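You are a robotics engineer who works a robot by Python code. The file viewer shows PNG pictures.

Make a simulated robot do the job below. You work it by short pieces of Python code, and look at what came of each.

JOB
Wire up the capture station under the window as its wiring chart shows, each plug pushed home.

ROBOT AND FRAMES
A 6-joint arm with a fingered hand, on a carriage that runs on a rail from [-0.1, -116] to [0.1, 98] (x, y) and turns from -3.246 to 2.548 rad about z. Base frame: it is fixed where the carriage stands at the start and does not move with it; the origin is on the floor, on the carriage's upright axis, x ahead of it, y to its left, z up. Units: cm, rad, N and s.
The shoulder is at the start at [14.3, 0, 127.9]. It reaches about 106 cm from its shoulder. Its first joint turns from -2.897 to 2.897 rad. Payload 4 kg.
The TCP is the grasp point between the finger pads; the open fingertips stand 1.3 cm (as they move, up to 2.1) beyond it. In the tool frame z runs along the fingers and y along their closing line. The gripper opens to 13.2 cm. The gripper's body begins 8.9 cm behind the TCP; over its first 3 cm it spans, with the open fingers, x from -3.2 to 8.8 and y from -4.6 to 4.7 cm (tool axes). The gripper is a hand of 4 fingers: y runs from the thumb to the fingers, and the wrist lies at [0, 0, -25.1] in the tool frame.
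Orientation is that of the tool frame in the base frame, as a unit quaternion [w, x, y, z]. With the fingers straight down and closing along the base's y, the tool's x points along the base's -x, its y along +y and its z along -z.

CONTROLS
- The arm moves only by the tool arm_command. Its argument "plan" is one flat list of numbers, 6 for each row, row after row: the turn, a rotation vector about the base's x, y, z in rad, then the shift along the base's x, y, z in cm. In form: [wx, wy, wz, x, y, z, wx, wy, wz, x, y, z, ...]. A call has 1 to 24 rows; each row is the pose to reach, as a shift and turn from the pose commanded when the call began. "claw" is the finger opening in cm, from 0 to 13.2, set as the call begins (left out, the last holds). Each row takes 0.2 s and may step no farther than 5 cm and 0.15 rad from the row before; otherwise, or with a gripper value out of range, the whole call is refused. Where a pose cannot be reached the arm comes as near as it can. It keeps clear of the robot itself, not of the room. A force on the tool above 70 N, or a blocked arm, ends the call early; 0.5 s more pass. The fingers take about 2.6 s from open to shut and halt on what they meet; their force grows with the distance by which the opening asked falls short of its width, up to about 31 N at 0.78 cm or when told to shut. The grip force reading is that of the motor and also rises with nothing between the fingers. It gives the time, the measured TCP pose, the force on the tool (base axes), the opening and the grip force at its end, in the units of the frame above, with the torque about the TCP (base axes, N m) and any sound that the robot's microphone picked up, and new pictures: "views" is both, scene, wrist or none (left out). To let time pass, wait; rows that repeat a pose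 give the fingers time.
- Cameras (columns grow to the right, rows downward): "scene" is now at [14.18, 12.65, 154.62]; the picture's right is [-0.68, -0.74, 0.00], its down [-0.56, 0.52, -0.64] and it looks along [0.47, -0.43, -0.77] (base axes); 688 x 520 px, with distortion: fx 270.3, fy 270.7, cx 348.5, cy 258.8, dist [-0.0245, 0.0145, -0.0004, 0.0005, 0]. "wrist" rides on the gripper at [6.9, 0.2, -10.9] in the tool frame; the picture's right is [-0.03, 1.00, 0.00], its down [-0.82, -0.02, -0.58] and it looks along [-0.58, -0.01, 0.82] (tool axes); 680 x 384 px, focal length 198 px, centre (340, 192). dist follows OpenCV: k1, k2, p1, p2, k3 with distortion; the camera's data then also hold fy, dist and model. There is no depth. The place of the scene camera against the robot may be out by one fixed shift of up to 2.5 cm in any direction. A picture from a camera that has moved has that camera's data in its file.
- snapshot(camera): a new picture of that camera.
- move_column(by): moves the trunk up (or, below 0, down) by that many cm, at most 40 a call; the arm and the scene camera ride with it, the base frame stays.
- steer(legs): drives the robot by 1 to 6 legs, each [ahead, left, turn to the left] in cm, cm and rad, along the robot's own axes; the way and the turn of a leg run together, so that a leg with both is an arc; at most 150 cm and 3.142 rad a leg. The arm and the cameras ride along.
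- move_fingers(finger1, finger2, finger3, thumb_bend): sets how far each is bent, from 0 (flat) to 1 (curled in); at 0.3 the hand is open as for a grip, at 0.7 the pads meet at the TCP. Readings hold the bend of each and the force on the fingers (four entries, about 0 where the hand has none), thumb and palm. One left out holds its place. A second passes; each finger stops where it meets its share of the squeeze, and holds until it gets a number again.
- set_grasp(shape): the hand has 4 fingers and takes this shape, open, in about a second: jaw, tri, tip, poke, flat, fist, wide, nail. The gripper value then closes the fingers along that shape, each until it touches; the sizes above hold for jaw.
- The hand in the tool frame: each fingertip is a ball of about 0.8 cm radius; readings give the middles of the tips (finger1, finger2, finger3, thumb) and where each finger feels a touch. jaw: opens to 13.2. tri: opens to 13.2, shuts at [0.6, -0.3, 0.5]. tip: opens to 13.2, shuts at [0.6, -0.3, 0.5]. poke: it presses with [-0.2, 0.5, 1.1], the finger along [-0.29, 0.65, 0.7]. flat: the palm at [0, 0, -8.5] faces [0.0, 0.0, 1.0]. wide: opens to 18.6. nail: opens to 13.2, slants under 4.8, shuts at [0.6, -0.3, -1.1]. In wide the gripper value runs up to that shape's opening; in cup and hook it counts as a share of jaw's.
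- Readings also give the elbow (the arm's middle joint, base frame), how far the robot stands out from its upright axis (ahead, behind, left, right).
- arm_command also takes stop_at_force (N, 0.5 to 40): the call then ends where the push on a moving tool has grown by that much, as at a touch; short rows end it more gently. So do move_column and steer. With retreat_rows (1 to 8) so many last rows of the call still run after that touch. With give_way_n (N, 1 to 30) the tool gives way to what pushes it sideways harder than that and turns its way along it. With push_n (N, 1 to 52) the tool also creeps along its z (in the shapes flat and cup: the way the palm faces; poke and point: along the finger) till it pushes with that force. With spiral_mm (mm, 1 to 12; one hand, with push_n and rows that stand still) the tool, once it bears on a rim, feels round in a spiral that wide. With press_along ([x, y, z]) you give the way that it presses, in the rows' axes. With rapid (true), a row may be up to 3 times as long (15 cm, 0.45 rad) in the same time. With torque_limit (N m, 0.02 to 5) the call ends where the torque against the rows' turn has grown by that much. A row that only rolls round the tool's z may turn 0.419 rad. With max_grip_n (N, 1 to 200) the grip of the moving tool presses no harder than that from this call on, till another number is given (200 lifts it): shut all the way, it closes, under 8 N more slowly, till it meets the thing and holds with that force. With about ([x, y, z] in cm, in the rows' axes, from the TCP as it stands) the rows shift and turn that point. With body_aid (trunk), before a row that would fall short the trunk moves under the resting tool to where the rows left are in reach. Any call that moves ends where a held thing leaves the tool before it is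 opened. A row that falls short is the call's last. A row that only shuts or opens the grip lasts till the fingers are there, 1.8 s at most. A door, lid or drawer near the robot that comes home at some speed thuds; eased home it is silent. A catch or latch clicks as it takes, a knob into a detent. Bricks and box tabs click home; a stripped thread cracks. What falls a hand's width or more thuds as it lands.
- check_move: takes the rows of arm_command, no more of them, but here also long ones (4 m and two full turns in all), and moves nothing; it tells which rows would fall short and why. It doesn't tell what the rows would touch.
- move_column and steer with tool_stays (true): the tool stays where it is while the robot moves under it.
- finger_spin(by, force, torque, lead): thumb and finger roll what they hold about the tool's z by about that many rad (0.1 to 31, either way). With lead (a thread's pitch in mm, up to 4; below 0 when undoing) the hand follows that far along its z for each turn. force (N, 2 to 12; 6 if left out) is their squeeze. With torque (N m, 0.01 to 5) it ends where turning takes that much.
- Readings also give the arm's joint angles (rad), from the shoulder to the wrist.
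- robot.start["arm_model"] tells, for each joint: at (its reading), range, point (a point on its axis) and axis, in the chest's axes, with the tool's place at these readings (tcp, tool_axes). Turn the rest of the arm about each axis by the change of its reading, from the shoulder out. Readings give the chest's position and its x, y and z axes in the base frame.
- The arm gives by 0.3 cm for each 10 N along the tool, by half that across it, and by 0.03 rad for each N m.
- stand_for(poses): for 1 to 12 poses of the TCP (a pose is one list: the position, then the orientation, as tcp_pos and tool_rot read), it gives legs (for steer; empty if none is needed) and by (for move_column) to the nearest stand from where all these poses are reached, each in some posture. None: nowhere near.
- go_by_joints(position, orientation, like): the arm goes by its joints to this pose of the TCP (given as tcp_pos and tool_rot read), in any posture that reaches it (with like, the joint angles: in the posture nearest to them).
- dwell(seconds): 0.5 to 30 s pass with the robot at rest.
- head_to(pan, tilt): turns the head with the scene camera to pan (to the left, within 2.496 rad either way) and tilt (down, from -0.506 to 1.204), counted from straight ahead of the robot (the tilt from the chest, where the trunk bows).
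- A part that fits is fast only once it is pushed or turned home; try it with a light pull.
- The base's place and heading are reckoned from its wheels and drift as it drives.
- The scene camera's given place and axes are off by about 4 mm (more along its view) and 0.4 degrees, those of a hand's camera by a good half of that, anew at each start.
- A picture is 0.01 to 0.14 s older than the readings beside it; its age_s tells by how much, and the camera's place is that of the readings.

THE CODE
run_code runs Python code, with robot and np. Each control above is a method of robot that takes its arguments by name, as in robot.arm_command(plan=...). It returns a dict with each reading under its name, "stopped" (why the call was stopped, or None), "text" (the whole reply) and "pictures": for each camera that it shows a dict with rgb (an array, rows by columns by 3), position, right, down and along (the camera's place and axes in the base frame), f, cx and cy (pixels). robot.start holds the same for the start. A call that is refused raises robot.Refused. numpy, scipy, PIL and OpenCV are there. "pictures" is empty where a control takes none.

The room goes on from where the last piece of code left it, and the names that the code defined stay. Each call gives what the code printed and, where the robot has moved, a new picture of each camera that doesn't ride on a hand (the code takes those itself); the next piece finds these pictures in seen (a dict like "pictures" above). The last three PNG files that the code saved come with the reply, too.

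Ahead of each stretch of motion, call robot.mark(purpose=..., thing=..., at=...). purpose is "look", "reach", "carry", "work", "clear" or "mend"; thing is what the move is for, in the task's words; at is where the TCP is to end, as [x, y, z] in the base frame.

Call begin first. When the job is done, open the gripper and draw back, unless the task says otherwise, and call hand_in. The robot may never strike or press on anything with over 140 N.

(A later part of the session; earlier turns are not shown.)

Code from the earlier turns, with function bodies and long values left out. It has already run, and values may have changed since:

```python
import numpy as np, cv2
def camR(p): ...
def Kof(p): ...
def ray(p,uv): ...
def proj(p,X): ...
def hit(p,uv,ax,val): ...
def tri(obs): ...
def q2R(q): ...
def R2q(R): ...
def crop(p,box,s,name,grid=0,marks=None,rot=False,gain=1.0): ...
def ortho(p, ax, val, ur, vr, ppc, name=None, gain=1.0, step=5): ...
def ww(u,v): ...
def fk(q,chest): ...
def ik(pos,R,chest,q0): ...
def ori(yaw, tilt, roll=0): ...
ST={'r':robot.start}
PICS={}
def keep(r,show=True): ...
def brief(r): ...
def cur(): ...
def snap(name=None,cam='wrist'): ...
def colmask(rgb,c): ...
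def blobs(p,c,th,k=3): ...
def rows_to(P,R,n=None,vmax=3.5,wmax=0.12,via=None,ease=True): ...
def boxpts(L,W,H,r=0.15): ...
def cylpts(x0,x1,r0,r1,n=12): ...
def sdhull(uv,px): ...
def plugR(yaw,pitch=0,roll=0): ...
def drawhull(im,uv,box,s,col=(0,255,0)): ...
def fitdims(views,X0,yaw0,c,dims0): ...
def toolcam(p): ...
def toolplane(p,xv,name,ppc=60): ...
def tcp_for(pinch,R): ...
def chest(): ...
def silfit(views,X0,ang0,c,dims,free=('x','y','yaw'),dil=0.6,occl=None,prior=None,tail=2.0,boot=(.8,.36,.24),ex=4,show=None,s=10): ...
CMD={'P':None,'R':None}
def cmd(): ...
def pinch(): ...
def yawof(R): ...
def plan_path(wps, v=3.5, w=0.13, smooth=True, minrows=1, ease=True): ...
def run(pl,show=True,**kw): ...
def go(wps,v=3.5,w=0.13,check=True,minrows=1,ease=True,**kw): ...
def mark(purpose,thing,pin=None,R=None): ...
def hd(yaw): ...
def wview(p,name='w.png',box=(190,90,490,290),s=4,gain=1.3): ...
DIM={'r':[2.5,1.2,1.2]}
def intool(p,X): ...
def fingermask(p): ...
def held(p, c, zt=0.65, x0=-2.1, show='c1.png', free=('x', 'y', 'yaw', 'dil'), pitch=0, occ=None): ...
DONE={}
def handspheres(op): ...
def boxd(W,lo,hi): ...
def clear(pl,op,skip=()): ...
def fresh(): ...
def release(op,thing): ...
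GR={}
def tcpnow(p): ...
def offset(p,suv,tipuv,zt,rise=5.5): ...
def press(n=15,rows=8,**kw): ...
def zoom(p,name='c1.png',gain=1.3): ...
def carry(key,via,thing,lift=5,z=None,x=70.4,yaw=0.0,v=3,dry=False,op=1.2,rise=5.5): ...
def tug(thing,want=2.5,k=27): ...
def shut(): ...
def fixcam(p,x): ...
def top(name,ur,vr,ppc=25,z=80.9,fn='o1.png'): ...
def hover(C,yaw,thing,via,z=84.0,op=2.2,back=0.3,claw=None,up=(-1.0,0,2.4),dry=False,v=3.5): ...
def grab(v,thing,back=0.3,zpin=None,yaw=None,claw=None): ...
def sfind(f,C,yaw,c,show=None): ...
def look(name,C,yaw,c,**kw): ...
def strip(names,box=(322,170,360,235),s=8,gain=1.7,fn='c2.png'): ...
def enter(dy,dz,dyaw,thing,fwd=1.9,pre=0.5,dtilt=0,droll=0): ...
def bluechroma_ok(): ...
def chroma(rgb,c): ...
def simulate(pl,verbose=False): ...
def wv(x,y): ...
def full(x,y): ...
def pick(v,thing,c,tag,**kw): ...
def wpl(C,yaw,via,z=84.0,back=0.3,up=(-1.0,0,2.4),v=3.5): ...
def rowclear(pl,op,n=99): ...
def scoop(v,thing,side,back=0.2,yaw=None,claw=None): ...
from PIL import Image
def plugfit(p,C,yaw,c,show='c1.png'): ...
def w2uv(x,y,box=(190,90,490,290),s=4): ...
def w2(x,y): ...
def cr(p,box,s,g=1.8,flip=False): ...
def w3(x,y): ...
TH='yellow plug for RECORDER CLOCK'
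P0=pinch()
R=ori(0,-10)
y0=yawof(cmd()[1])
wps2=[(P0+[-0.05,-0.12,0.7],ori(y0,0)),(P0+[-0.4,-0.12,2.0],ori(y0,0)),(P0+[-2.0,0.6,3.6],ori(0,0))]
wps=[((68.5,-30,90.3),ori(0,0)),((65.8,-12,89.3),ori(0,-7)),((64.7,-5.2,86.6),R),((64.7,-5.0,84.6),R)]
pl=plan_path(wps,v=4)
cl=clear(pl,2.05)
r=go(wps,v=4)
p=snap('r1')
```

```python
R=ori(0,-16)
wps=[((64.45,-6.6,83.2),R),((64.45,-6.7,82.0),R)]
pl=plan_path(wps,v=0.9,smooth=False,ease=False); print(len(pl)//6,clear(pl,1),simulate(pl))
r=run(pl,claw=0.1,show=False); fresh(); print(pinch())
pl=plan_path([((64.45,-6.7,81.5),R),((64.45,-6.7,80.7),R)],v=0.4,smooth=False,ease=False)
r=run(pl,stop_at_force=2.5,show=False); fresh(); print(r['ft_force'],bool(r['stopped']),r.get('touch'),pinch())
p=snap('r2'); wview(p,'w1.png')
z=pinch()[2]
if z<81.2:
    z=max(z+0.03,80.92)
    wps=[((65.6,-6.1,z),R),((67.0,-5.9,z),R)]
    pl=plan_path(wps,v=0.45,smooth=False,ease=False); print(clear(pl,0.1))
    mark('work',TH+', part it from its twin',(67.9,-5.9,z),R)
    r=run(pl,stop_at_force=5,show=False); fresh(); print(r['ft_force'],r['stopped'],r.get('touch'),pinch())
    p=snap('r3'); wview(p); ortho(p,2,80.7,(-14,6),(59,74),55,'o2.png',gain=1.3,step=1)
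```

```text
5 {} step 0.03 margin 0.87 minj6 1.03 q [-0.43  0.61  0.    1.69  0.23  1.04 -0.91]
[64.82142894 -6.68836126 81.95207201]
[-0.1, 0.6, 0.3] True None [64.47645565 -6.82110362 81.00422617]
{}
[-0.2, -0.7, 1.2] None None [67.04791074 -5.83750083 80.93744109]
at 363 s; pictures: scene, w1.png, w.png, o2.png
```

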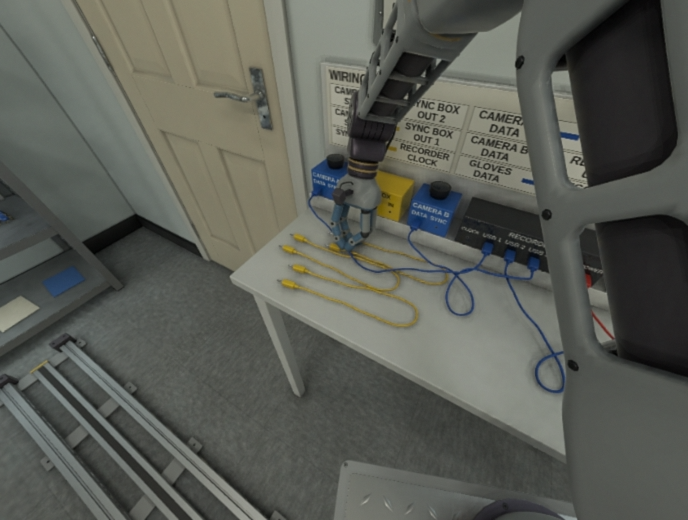

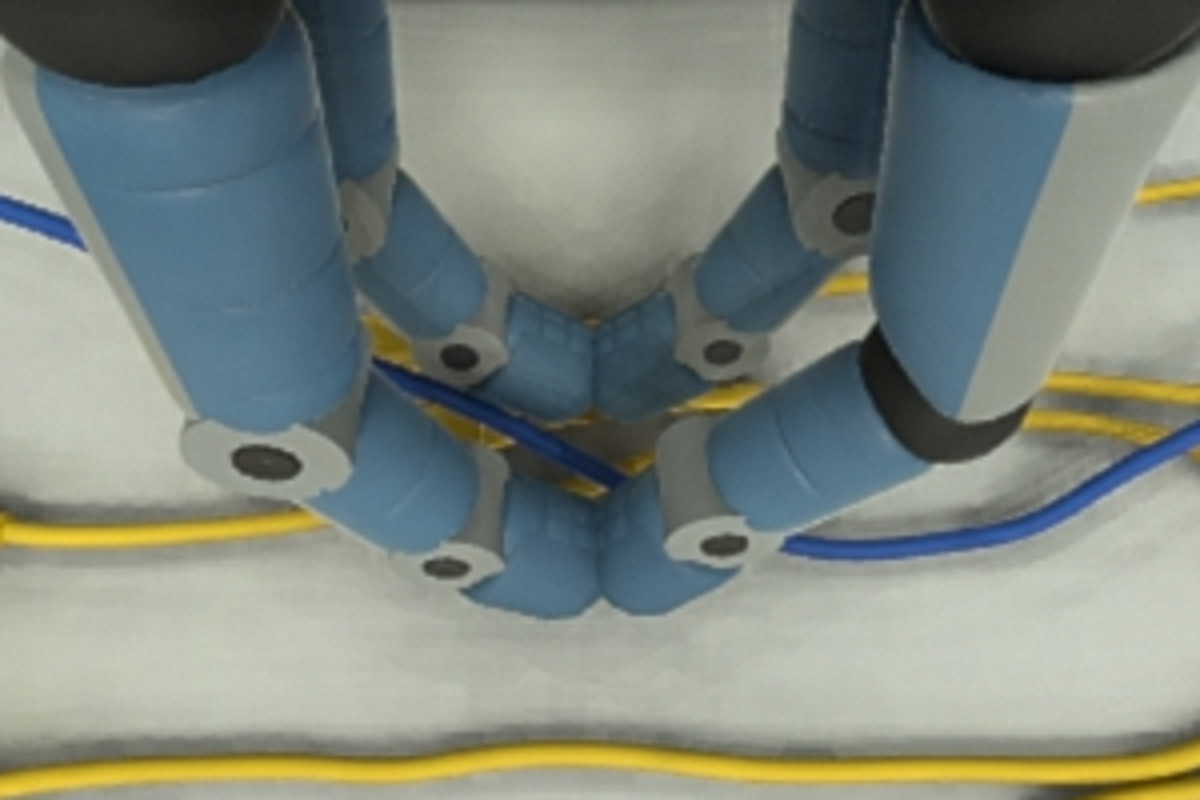

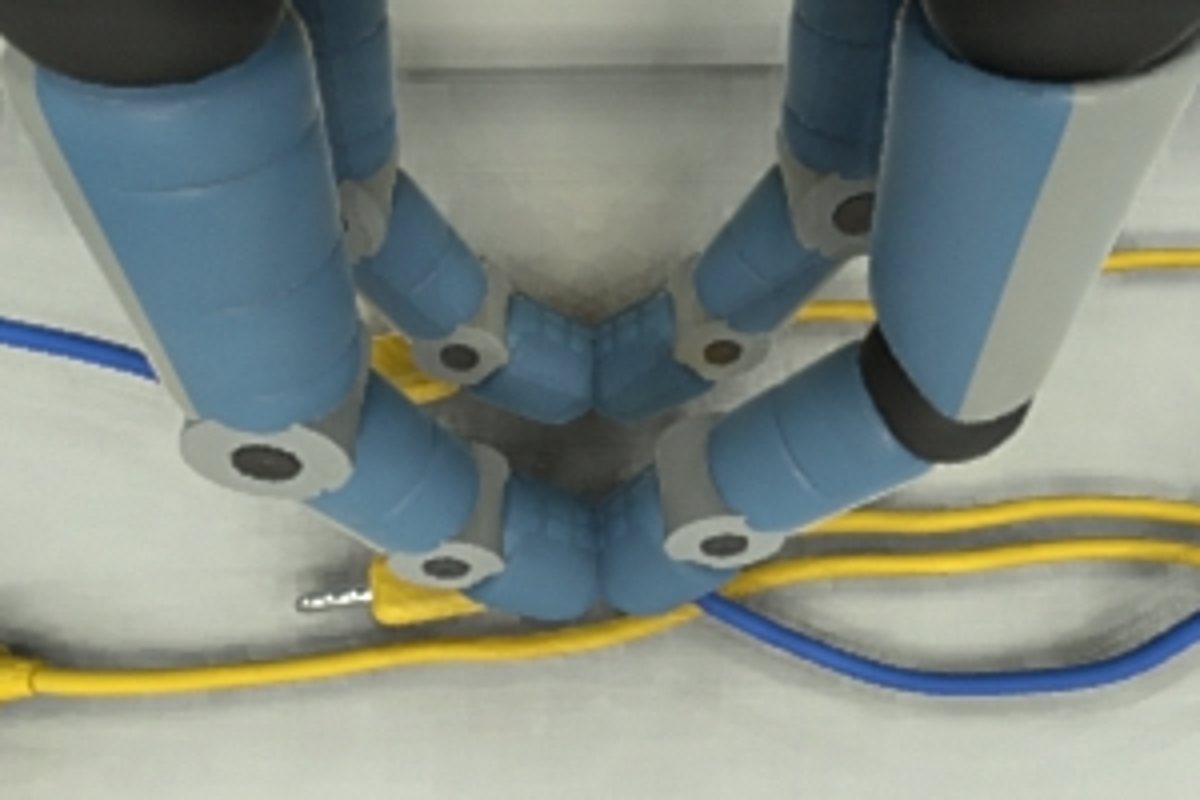

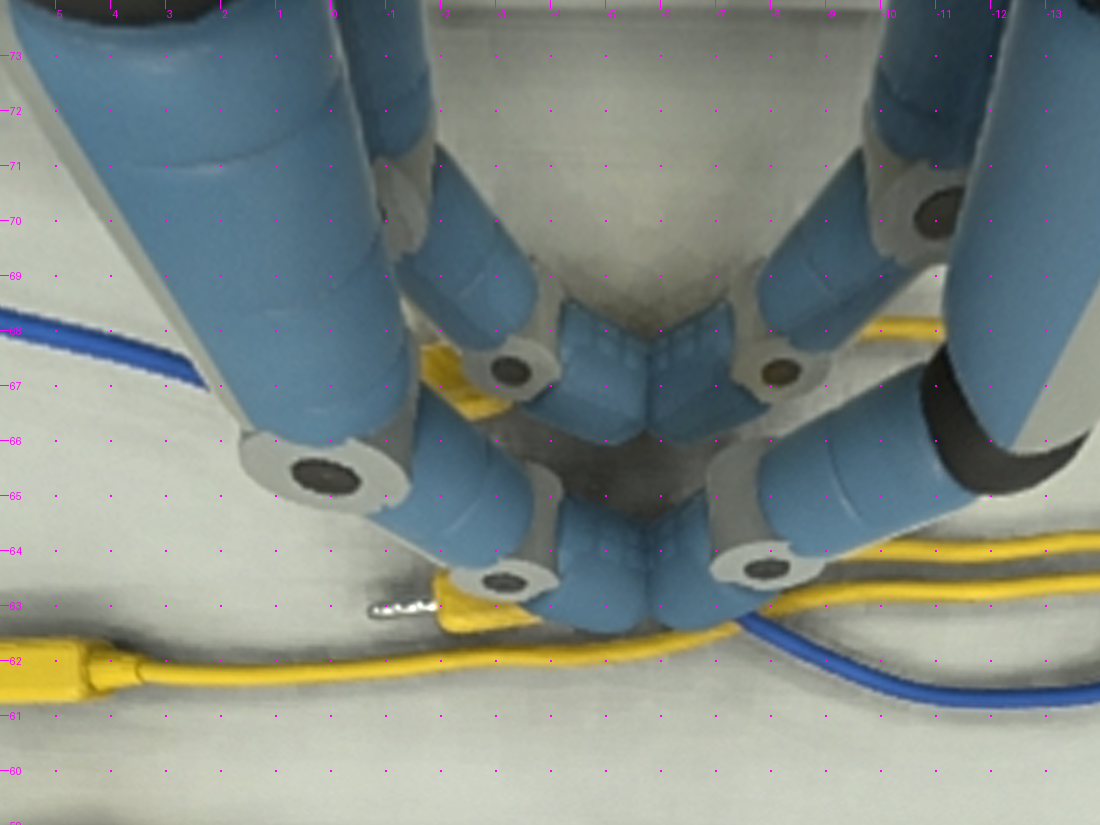

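```python
P0=pinch()
r=run(plan_path([(P0+[0.65,0,0.02],R)],v=0.35,smooth=False,ease=False),show=False); print(r['ft_force'],r['stopped'])
P0=pinch()
wps=[(P0+[-0.3,-0.1,1.2],ori(0,-15)),((67.3,-5.0,84.3),ori(12,-9)),((67.5,-3.2,84.8),ori(65,-2)),((67.7,-2.8,84.4),ori(102,0))]
pl=plan_path(wps,v=2.2); cl=clear(pl,1.7); print(len(pl)//6,cl,simulate(pl)); assert min(cl.values(),default=1)>0.1
mark('reach',TH,(67.7,-2.7,81.0),ori(102,0))
r=go(wps,v=2.2,claw=1.75)
v=look('r4',(67.7,-2.5),105,'y'); ortho(PICS['r4'],2,80.7,(-14,6),(59,74),55,'o2.png',gain=1.3,step=1)
```

```text
[0.1, -1.0, 1.2] None
16 {'dev': 0.43} step 0.13 margin 0.50 minj6 0.90 q [-0.48  0.58  0.    1.66 -0.    0.9  -2.51]
t 367.4 stop None tcp [68.03, -4.67, 84.91] F [0.0, 0.1, 0.2] T [0.0, -0.04, -0.01] w 1.77 gf 0.1 q [-0.478, 0.579, 0.0, 1.669, -0.005, 0.894, -2.512]
    {"joints allow a turn about the tool's z of": [5.411, -0.349]}
plug [67.69 -2.11 80.78 98.17  0.    0.    2.6   1.15  1.15  0.01] 3.4
at 367 s; pictures: scene, w.png, c1.png, o2.png
```

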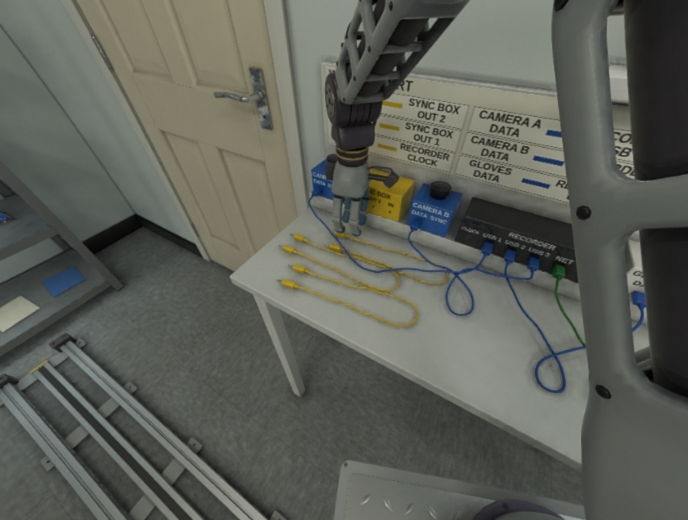

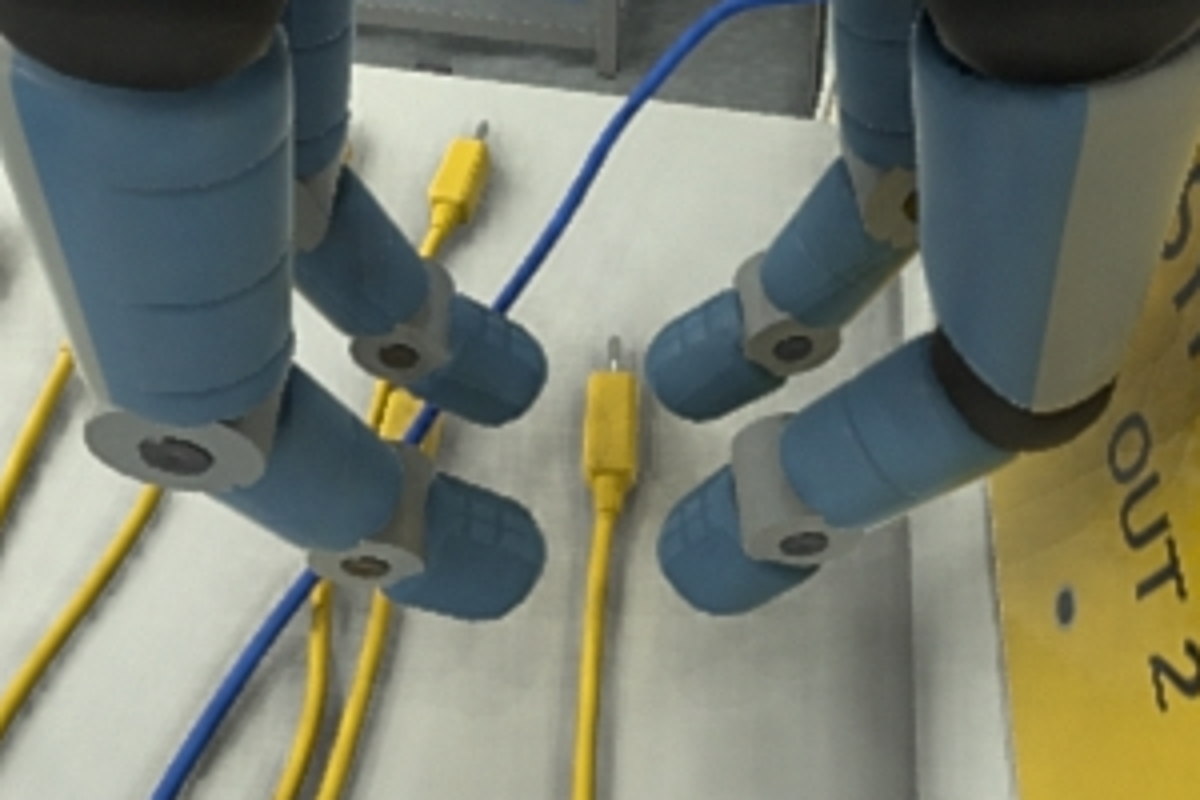

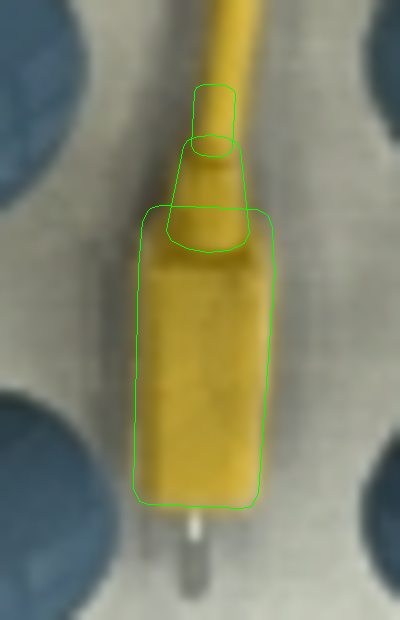

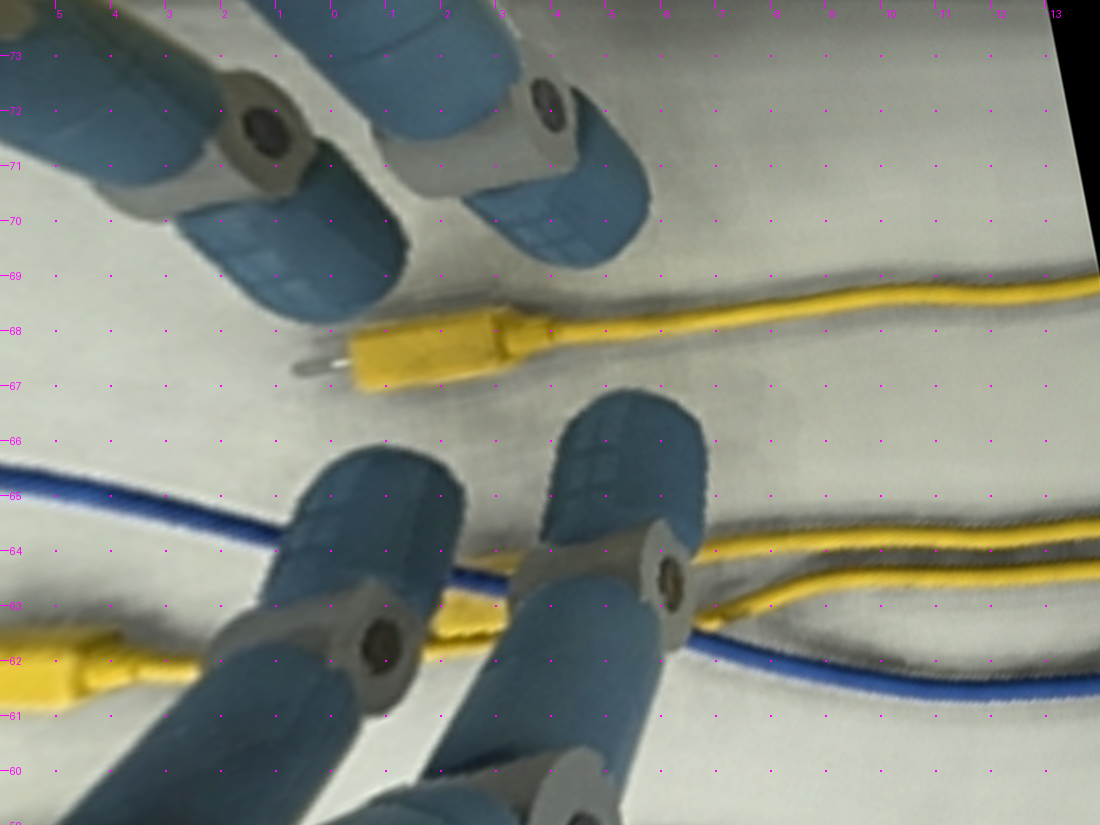

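```python
DIM['y']=[2.5,1.15,1.15]
r=grab(v,TH,back=0.2); fresh(); p=snap('r5'); vv,cost=held(p,'y',zt=cmd()[0][2]-80.87); xt=intool(p,vv[:3]); print(vv.round(2),xt.round(2),cost)
if abs(r['tcp_pos'][2]-81.5)<0.2 and -2.3<xt[0]<-1.8:
    r=shut(); p=snap('r6'); vv,cost=held(p,'y',zt=GR['z']-80.87); rel=vv[3]-yawof(p['R']); print('held',vv.round(2),intool(p,vv[:3]).round(2),'rel yaw',round(rel,1),cost); zoom(p,'c2.png')
wview(p)
```

```text
down: tcp [68.12, -4.12, 81.47] F [0.1, 0.1, 0.3] stop True [None, None, [-1.58, -1.55, 1.55], None]
[67.85 -2.19 80.84 98.3   0.    0.    2.5   1.15  1.15 -0.01] [-1.88  0.06  0.57] 6.6250824450931205
shut: tcp [68.13 -4.08 81.47] F [0.2, 0.3, 1.6] forces [0.1, 28.0, 28.1, 0.1, 0.1, 0.0] touch [None, [-1.9, 0.78, 0.49], [-1.75, -0.44, 0.49], None] tips [[-1.78, 1.1, 0.51], [-1.81, -0.95, 0.53]]
held [67.77 -2.15 80.84 99.88  0.    0.    2.5   1.15  1.15  0.26] [-1.92  0.09  0.6 ] rel yaw 1.7 9.208560915264952
at 372 s; pictures: scene, c1.png, c2.png, w.png
```

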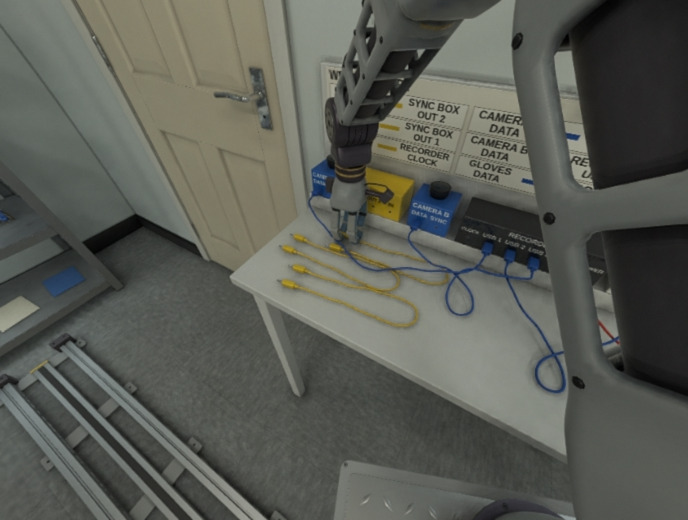

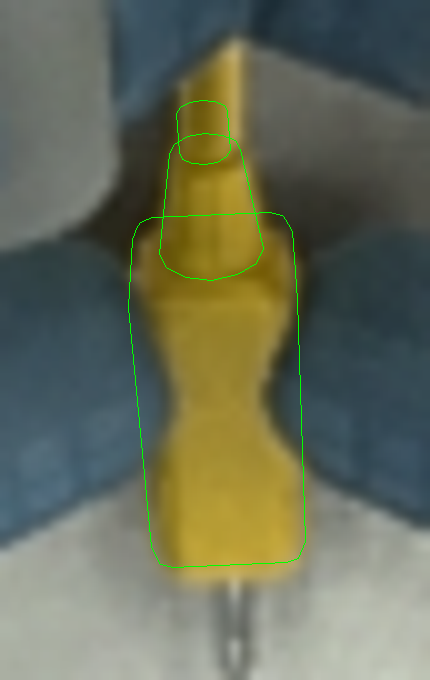

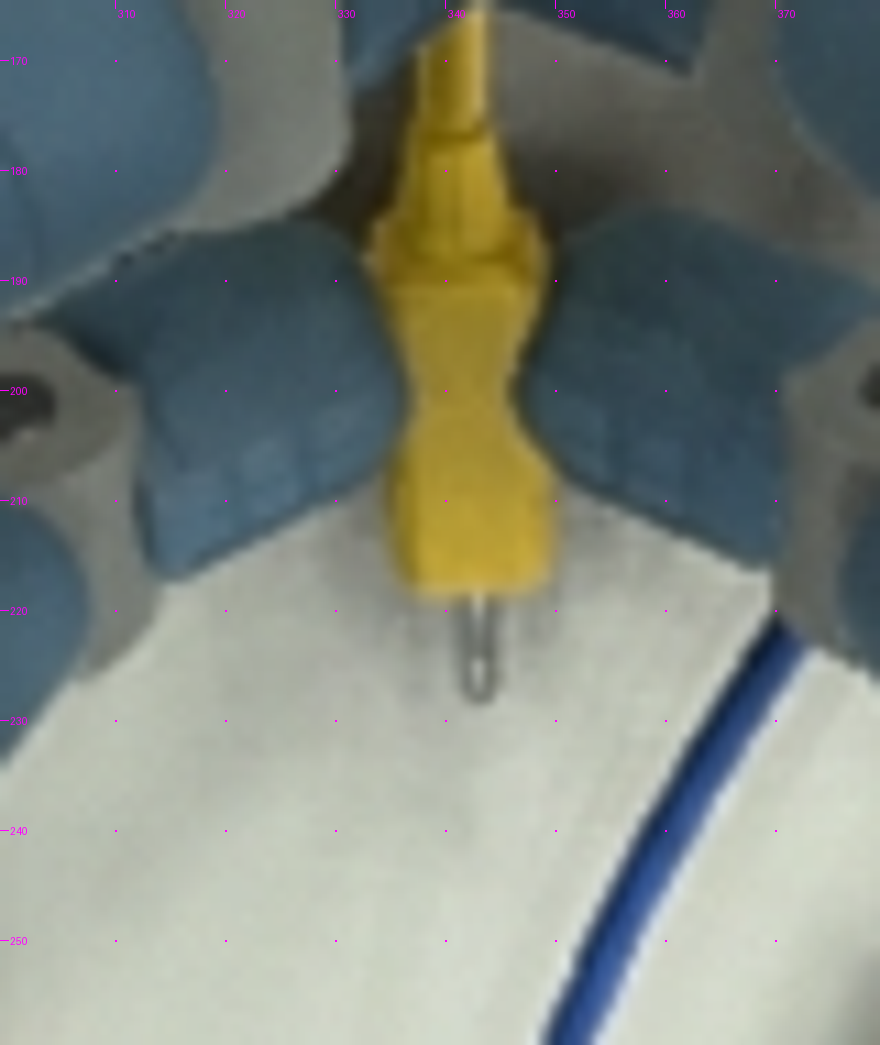

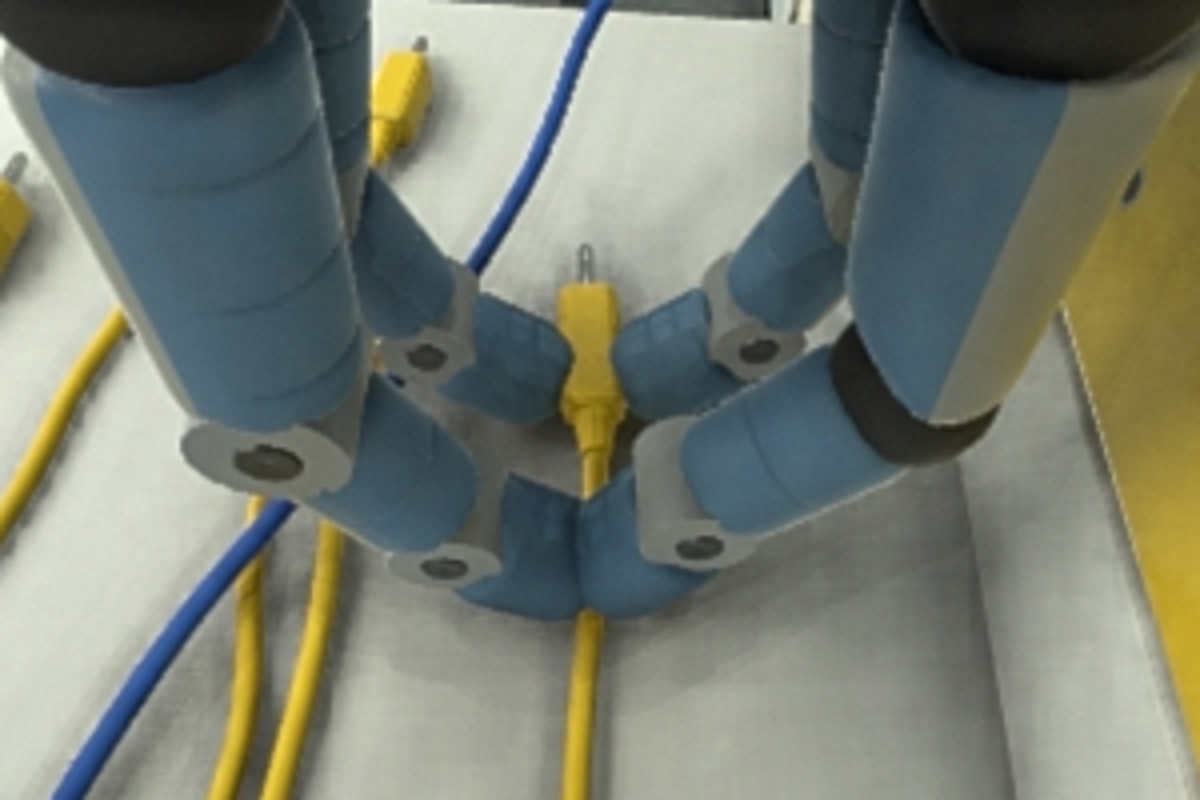

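```python
P0=pinch(); R=ori(0.4-rel,0)
wps=[(P0+[-0.1,-0.3,3.5],ori(95,0)),((66.5,-9,88.2),ori(55,0)),((67,-19,89.2),ori(10,0)),((68.3,-27.3,88.2),R),((70.0,-28.85,86.4),R)]
pl=plan_path(wps,v=3.2); cl=clear(pl,0.8); print(len(pl)//6,cl,simulate(pl)); assert min(cl.values(),default=1)>0.1
mark('carry',TH,(72.8,-28.8,86.3),R)
r=go(wps,v=3.2); fresh(); print(pinch(),r['finger forces'])
p=snap('r7'); zoom(p,'c1.png',gain=1.6); wview(p,box=(100,40,580,384),s=2); f=top('s38',(-40,12),(45,76),ppc=25)
vv,cost=held(p,'y',zt=0.6,show=None); print('held',vv.round(2),intool(p,vv[:3]).round(2),'rel yaw',round(vv[3]-yawof(p['R']),1),cost)
```

```text
17 {'dev': 0.75, 'usb1': 0.61} step 0.12 margin 0.44 minj6 0.75 q [-0.1   0.27  0.    2.12  0.    0.75 -1.08]
t 375.7 stop None tcp [67.87, -28.75, 86.96] F [0.5, -0.1, -0.7] T [-0.04, 0.03, -0.01] w 0.0 gf 31.5 q [-0.099, 0.264, 0.0, 2.135, -0.002, 0.742, -1.075]
    {'touch': [None, [-1.87, 0.7, 0.5], [-1.75, -0.48, 0.59], None], "joints allow a turn about the tool's z of": [4.014, -1.92]}
[ 69.69706446 -28.83532796  86.35594739] [0.0, 28.1, 28.4, 0.1, 0.0, 0.0]
held [ 69.94 -28.75  86.35  -0.68   0.     0.     2.5    1.15   1.15  -0.34] [-2.07  0.13  0.6 ] rel yaw 0.9 4.443847107106478
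at 376 s; pictures: scene, c1.png, w.png, o1.png
```

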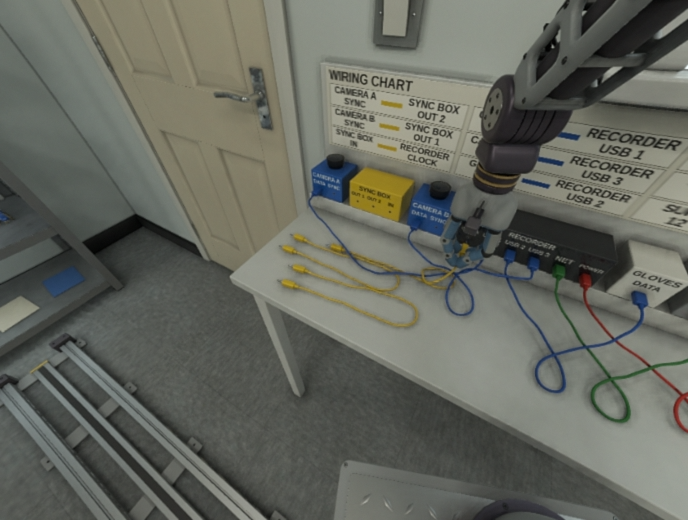

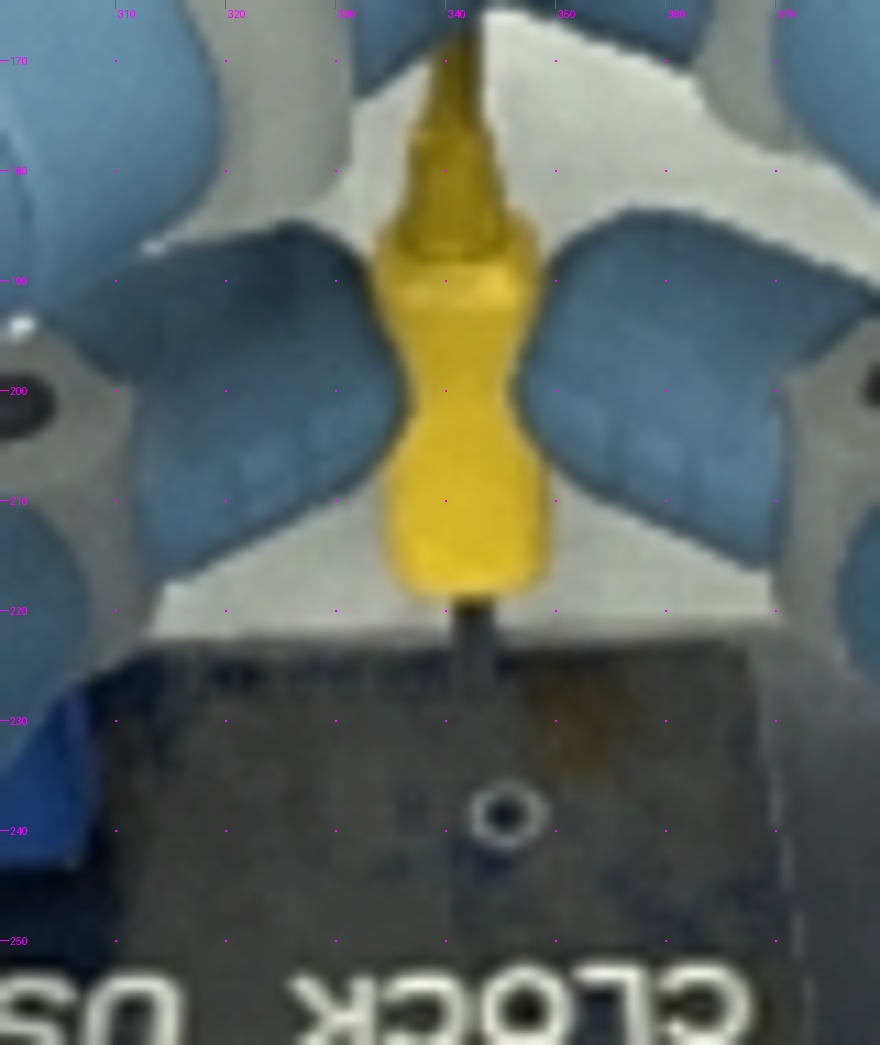

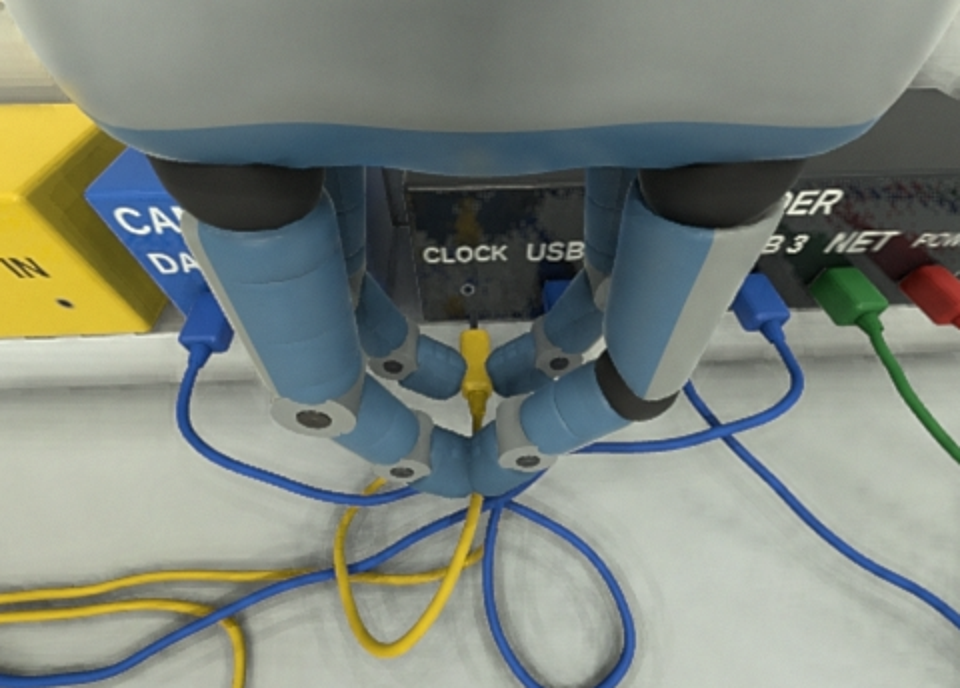

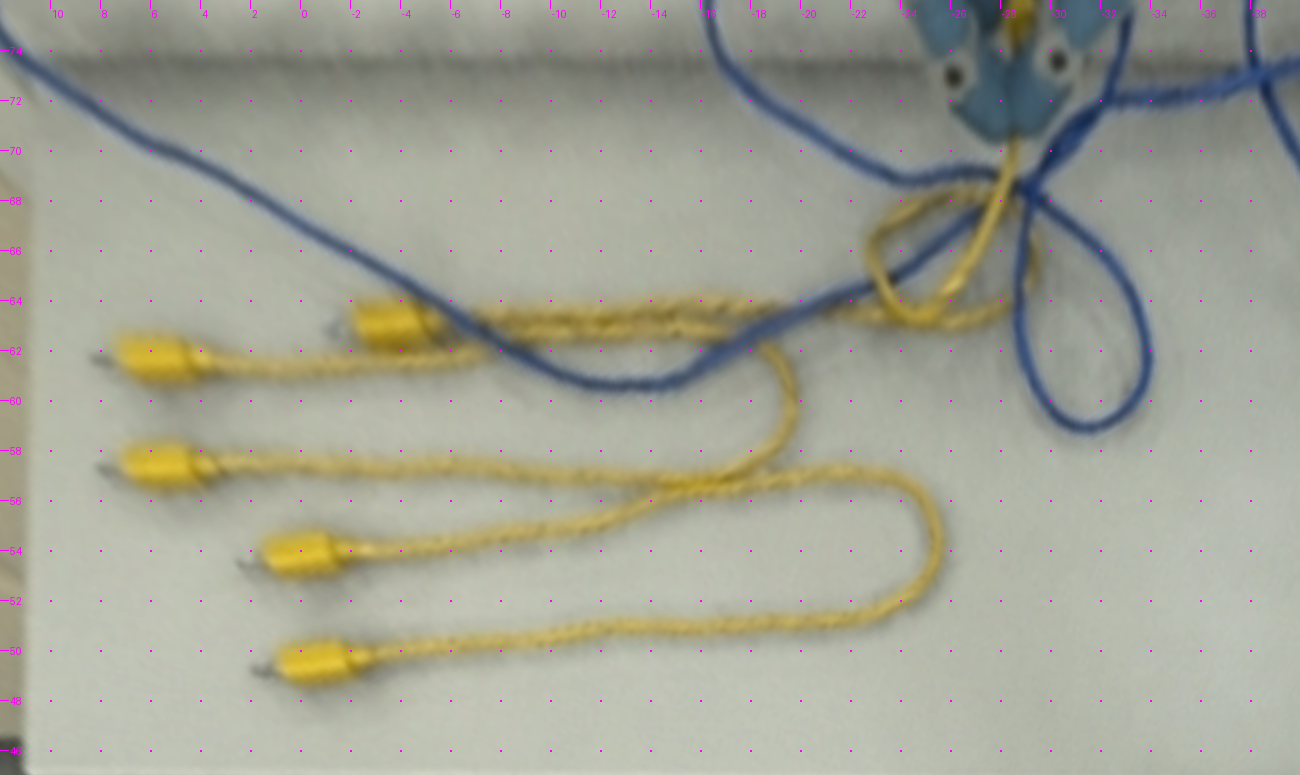

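```python
dy,dzv,dzk=offset(p,(345.6,238.4),(342.9,227.5),0.62,rise=5.44)
dz=0.6*dzk+0.4*dzv
r=enter(dy,max(dz,-0.1)+0.04,0.8,'yellow plug into RECORDER CLOCK',fwd=2.1,pre=0.8)
p=snap('r8'); zoom(p,'c1.png',gain=1.8); print(tcpnow(p))
```

```text
socket [ 74.15 -28.61  86.17] tip [ 72.67 -28.78  86.31] dy 0.17 dz vis -0.14 dz kin -0.04
enter: tcp [70.13, -28.69, 86.84] F [-2.6, 1.6, -0.8] stop False None
[ 70.13733463 -28.70835134  86.89809267]
at 378 s; pictures: scene, c1.png
```

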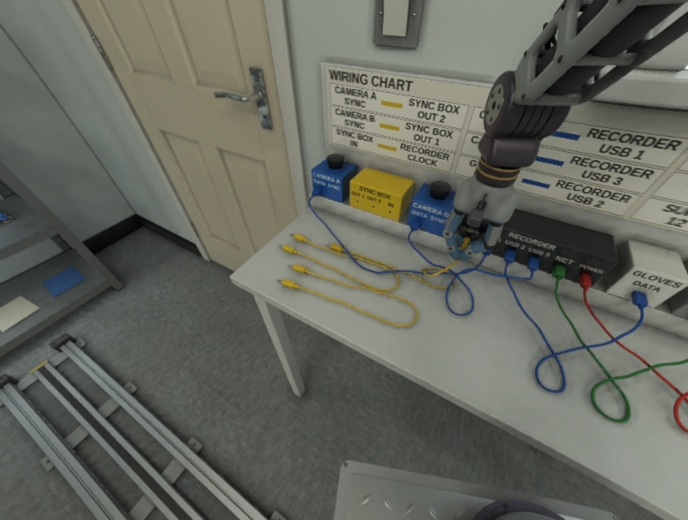

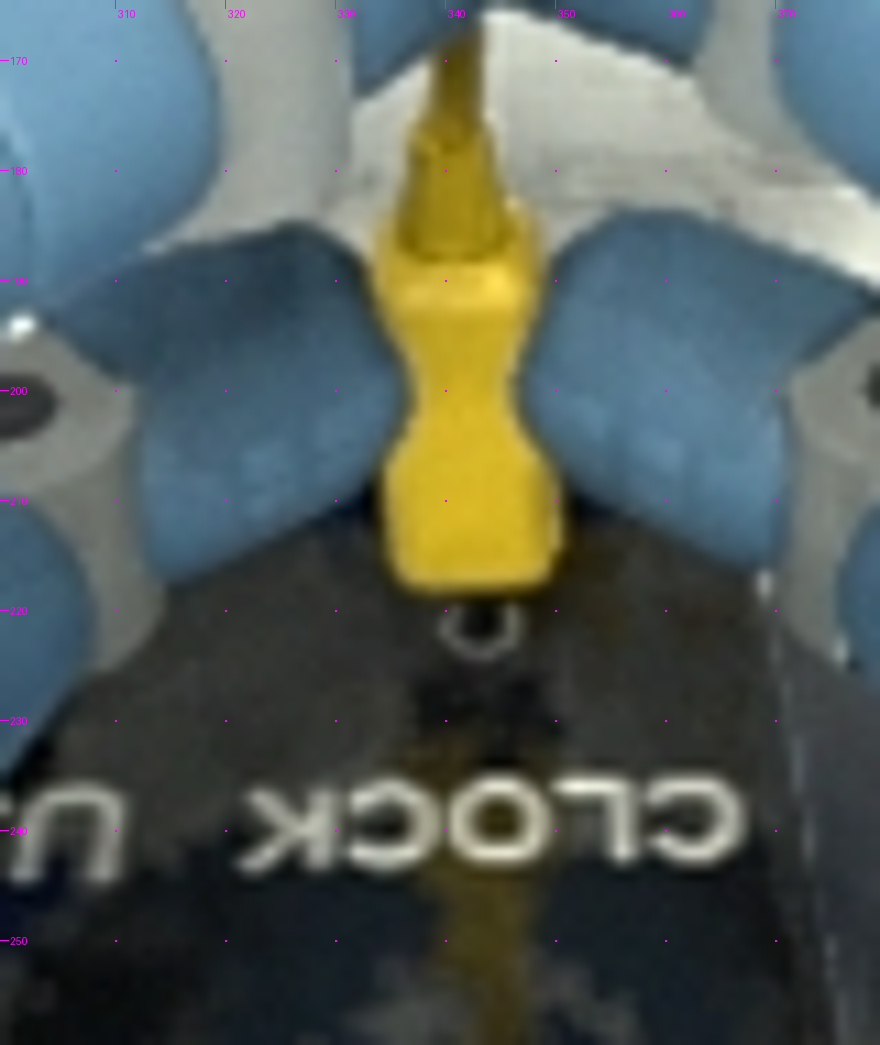

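```python
r=press(n=15,rows=9); print(r.get('touch'))
p=snap('r9'); zoom(p,'c1.png',gain=1.8)
if r.get('heard') and 'snap' in str(r.get('heard')):
    tug('yellow plug in RECORDER CLOCK'); DONE['clock']=1
    r=release(1.7,'yellow plug in RECORDER CLOCK'); fresh(); print(ST['r']['finger forces'])
f=top('s39',(-24,12),(52,74),ppc=35)
```

```text
press: tcp [70.99, -28.72, 86.9] F [-8.3, 1.7, 0.2] stop None heard snap [0.0, 29.7, 28.3, 0.1, 0.0, 0.0]
[None, [-1.9, 0.69, 0.49], [-1.74, -0.47, 0.56], None]
pull: tcp [70.83, -28.68, 87.05] F -2.36 [7.11, 0.77, -2.52] heard None
released 1.73 [-0.4, -0.7, 0.4] None
[0.0, 0.1, 0.0, 0.0, 0.0, 0.0]
at 384 s; pictures: scene, c1.png, o1.png
```

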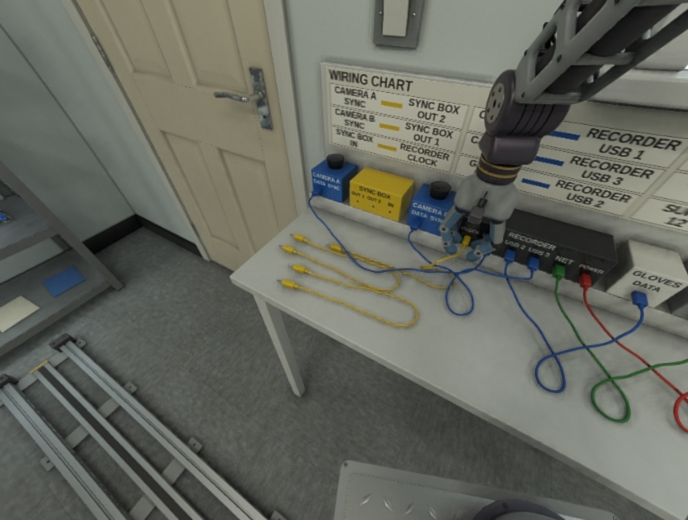

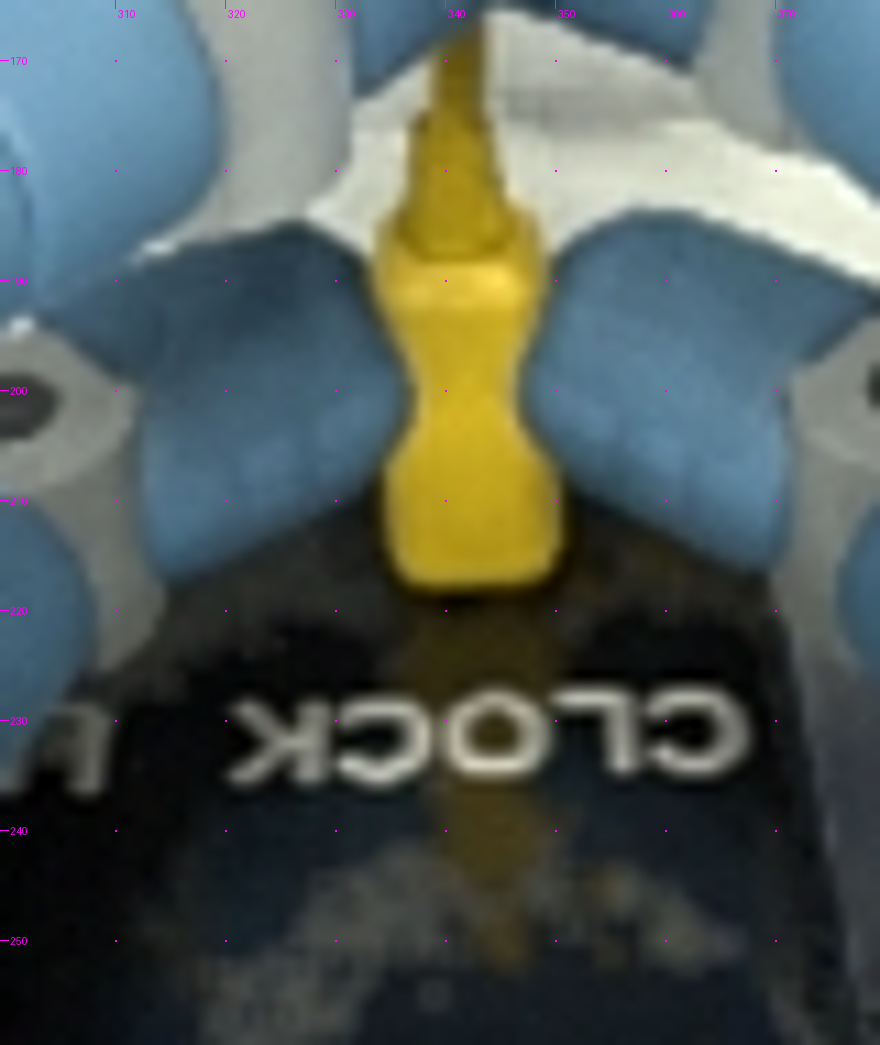

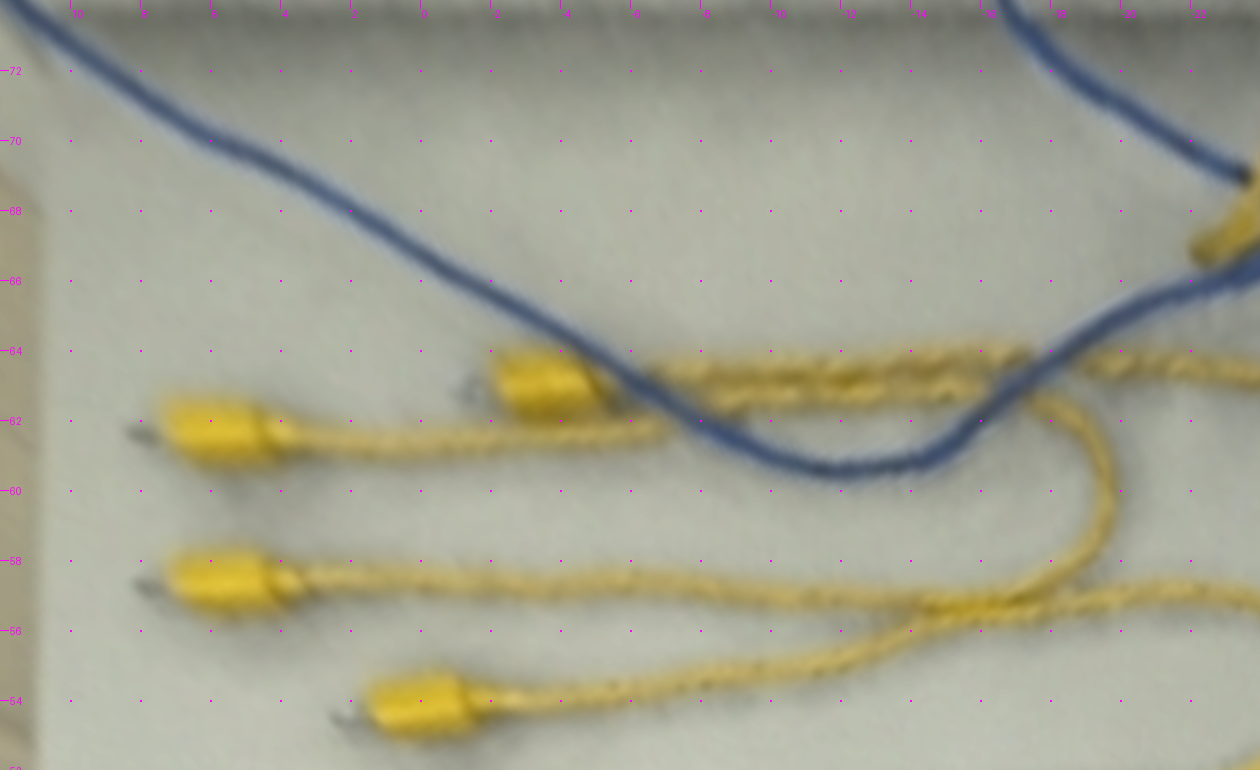

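```python
def tug(thing,want=2.0,k=27):
    F=np.array(ST['r']['ft_force']); d=np.array([(F[0]-want)/k,F[1]/45,F[2]/45])
    mark('work',thing+', light pull')
    r=keep(robot.arm_command(plan=[float(x) for a in(.4,.8,1,1,1) for x in np.r_[0,0,0,d*a]]),False); CMD['P']=None
    f=r['mean force'][0]
    if f<1.0:
        e=-min((want-f)/32,.22)
        r=keep(robot.arm_command(plan=[0,0,0,e,0,0]*4),False)
    print('pull: tcp',r['tcp_pos'],'F',f,r.get('mean force'),'heard',r.get('heard')); return r
p=snap('r10'); zoom(p,'c2.png',gain=1.8)
TH='yellow plug for CAMERA B SYNC'
v2=sfind(f,(61.8,5.6),90,'y'); C=v2[:3]+[0.2,0.2,0]
def hover2(C,yaw,thing,via,z=84.0,op=1.75,back=0.2,tilt=0,v=4,go_=True):
    P0=pinch(); y0=yawof(cmd()[1]); R=ori(yaw,tilt); G=np.array([C[0],C[1],0])-back*hd(yaw); H=(G[0],G[1],z)
    wps=[(P0+[-0.3,0,1.5],ori(y0,0)),(P0+[-1.6,0,3.2],ori(y0,0))]+[(a,ori(b,0)) for a,b in via]+[((G[0],G[1],z+3.0),R),(H,R)]
    pl=plan_path(wps,v=v); cl=clear(pl,op); print('rows',len(pl)//6,cl,simulate(pl))
    if not go_: return
    assert min(cl.values(),default=1)>0.05
    mark('reach',thing,(G[0],G[1],81.0),R)
    return go(wps,v=v)
r=hover2(C,90,TH,[((67,-20,90.2),12),((63,-2,89.3),70)])
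v=look('t1',C,90,'y')
```

```text
head camera: plug [61.71  5.62 80.78 87.37] 1.0
rows 15 {'dev': 0.71, 'usb1': 0.69, 'clock': 0.07} step 0.10 margin 0.51 minj6 0.82 q [-0.64  0.65  0.    1.55 -0.    0.95 -2.13]
t 387.4 stop None tcp [61.88, 3.41, 84.51] F [0.3, -0.5, -0.2] T [0.0, 0.01, 0.01] w 1.72 gf 0.2 q [-0.644, 0.641, 0.0, 1.566, -0.007, 0.935, -2.129]
    {"joints allow a turn about the tool's z of": [5.061, -0.873]}
plug [61.7   5.71 80.78 90.6   0.    0.    2.5   1.15  1.15  0.05] 3.6
at 387 s; pictures: scene, c2.png, w.png, c1.png
```

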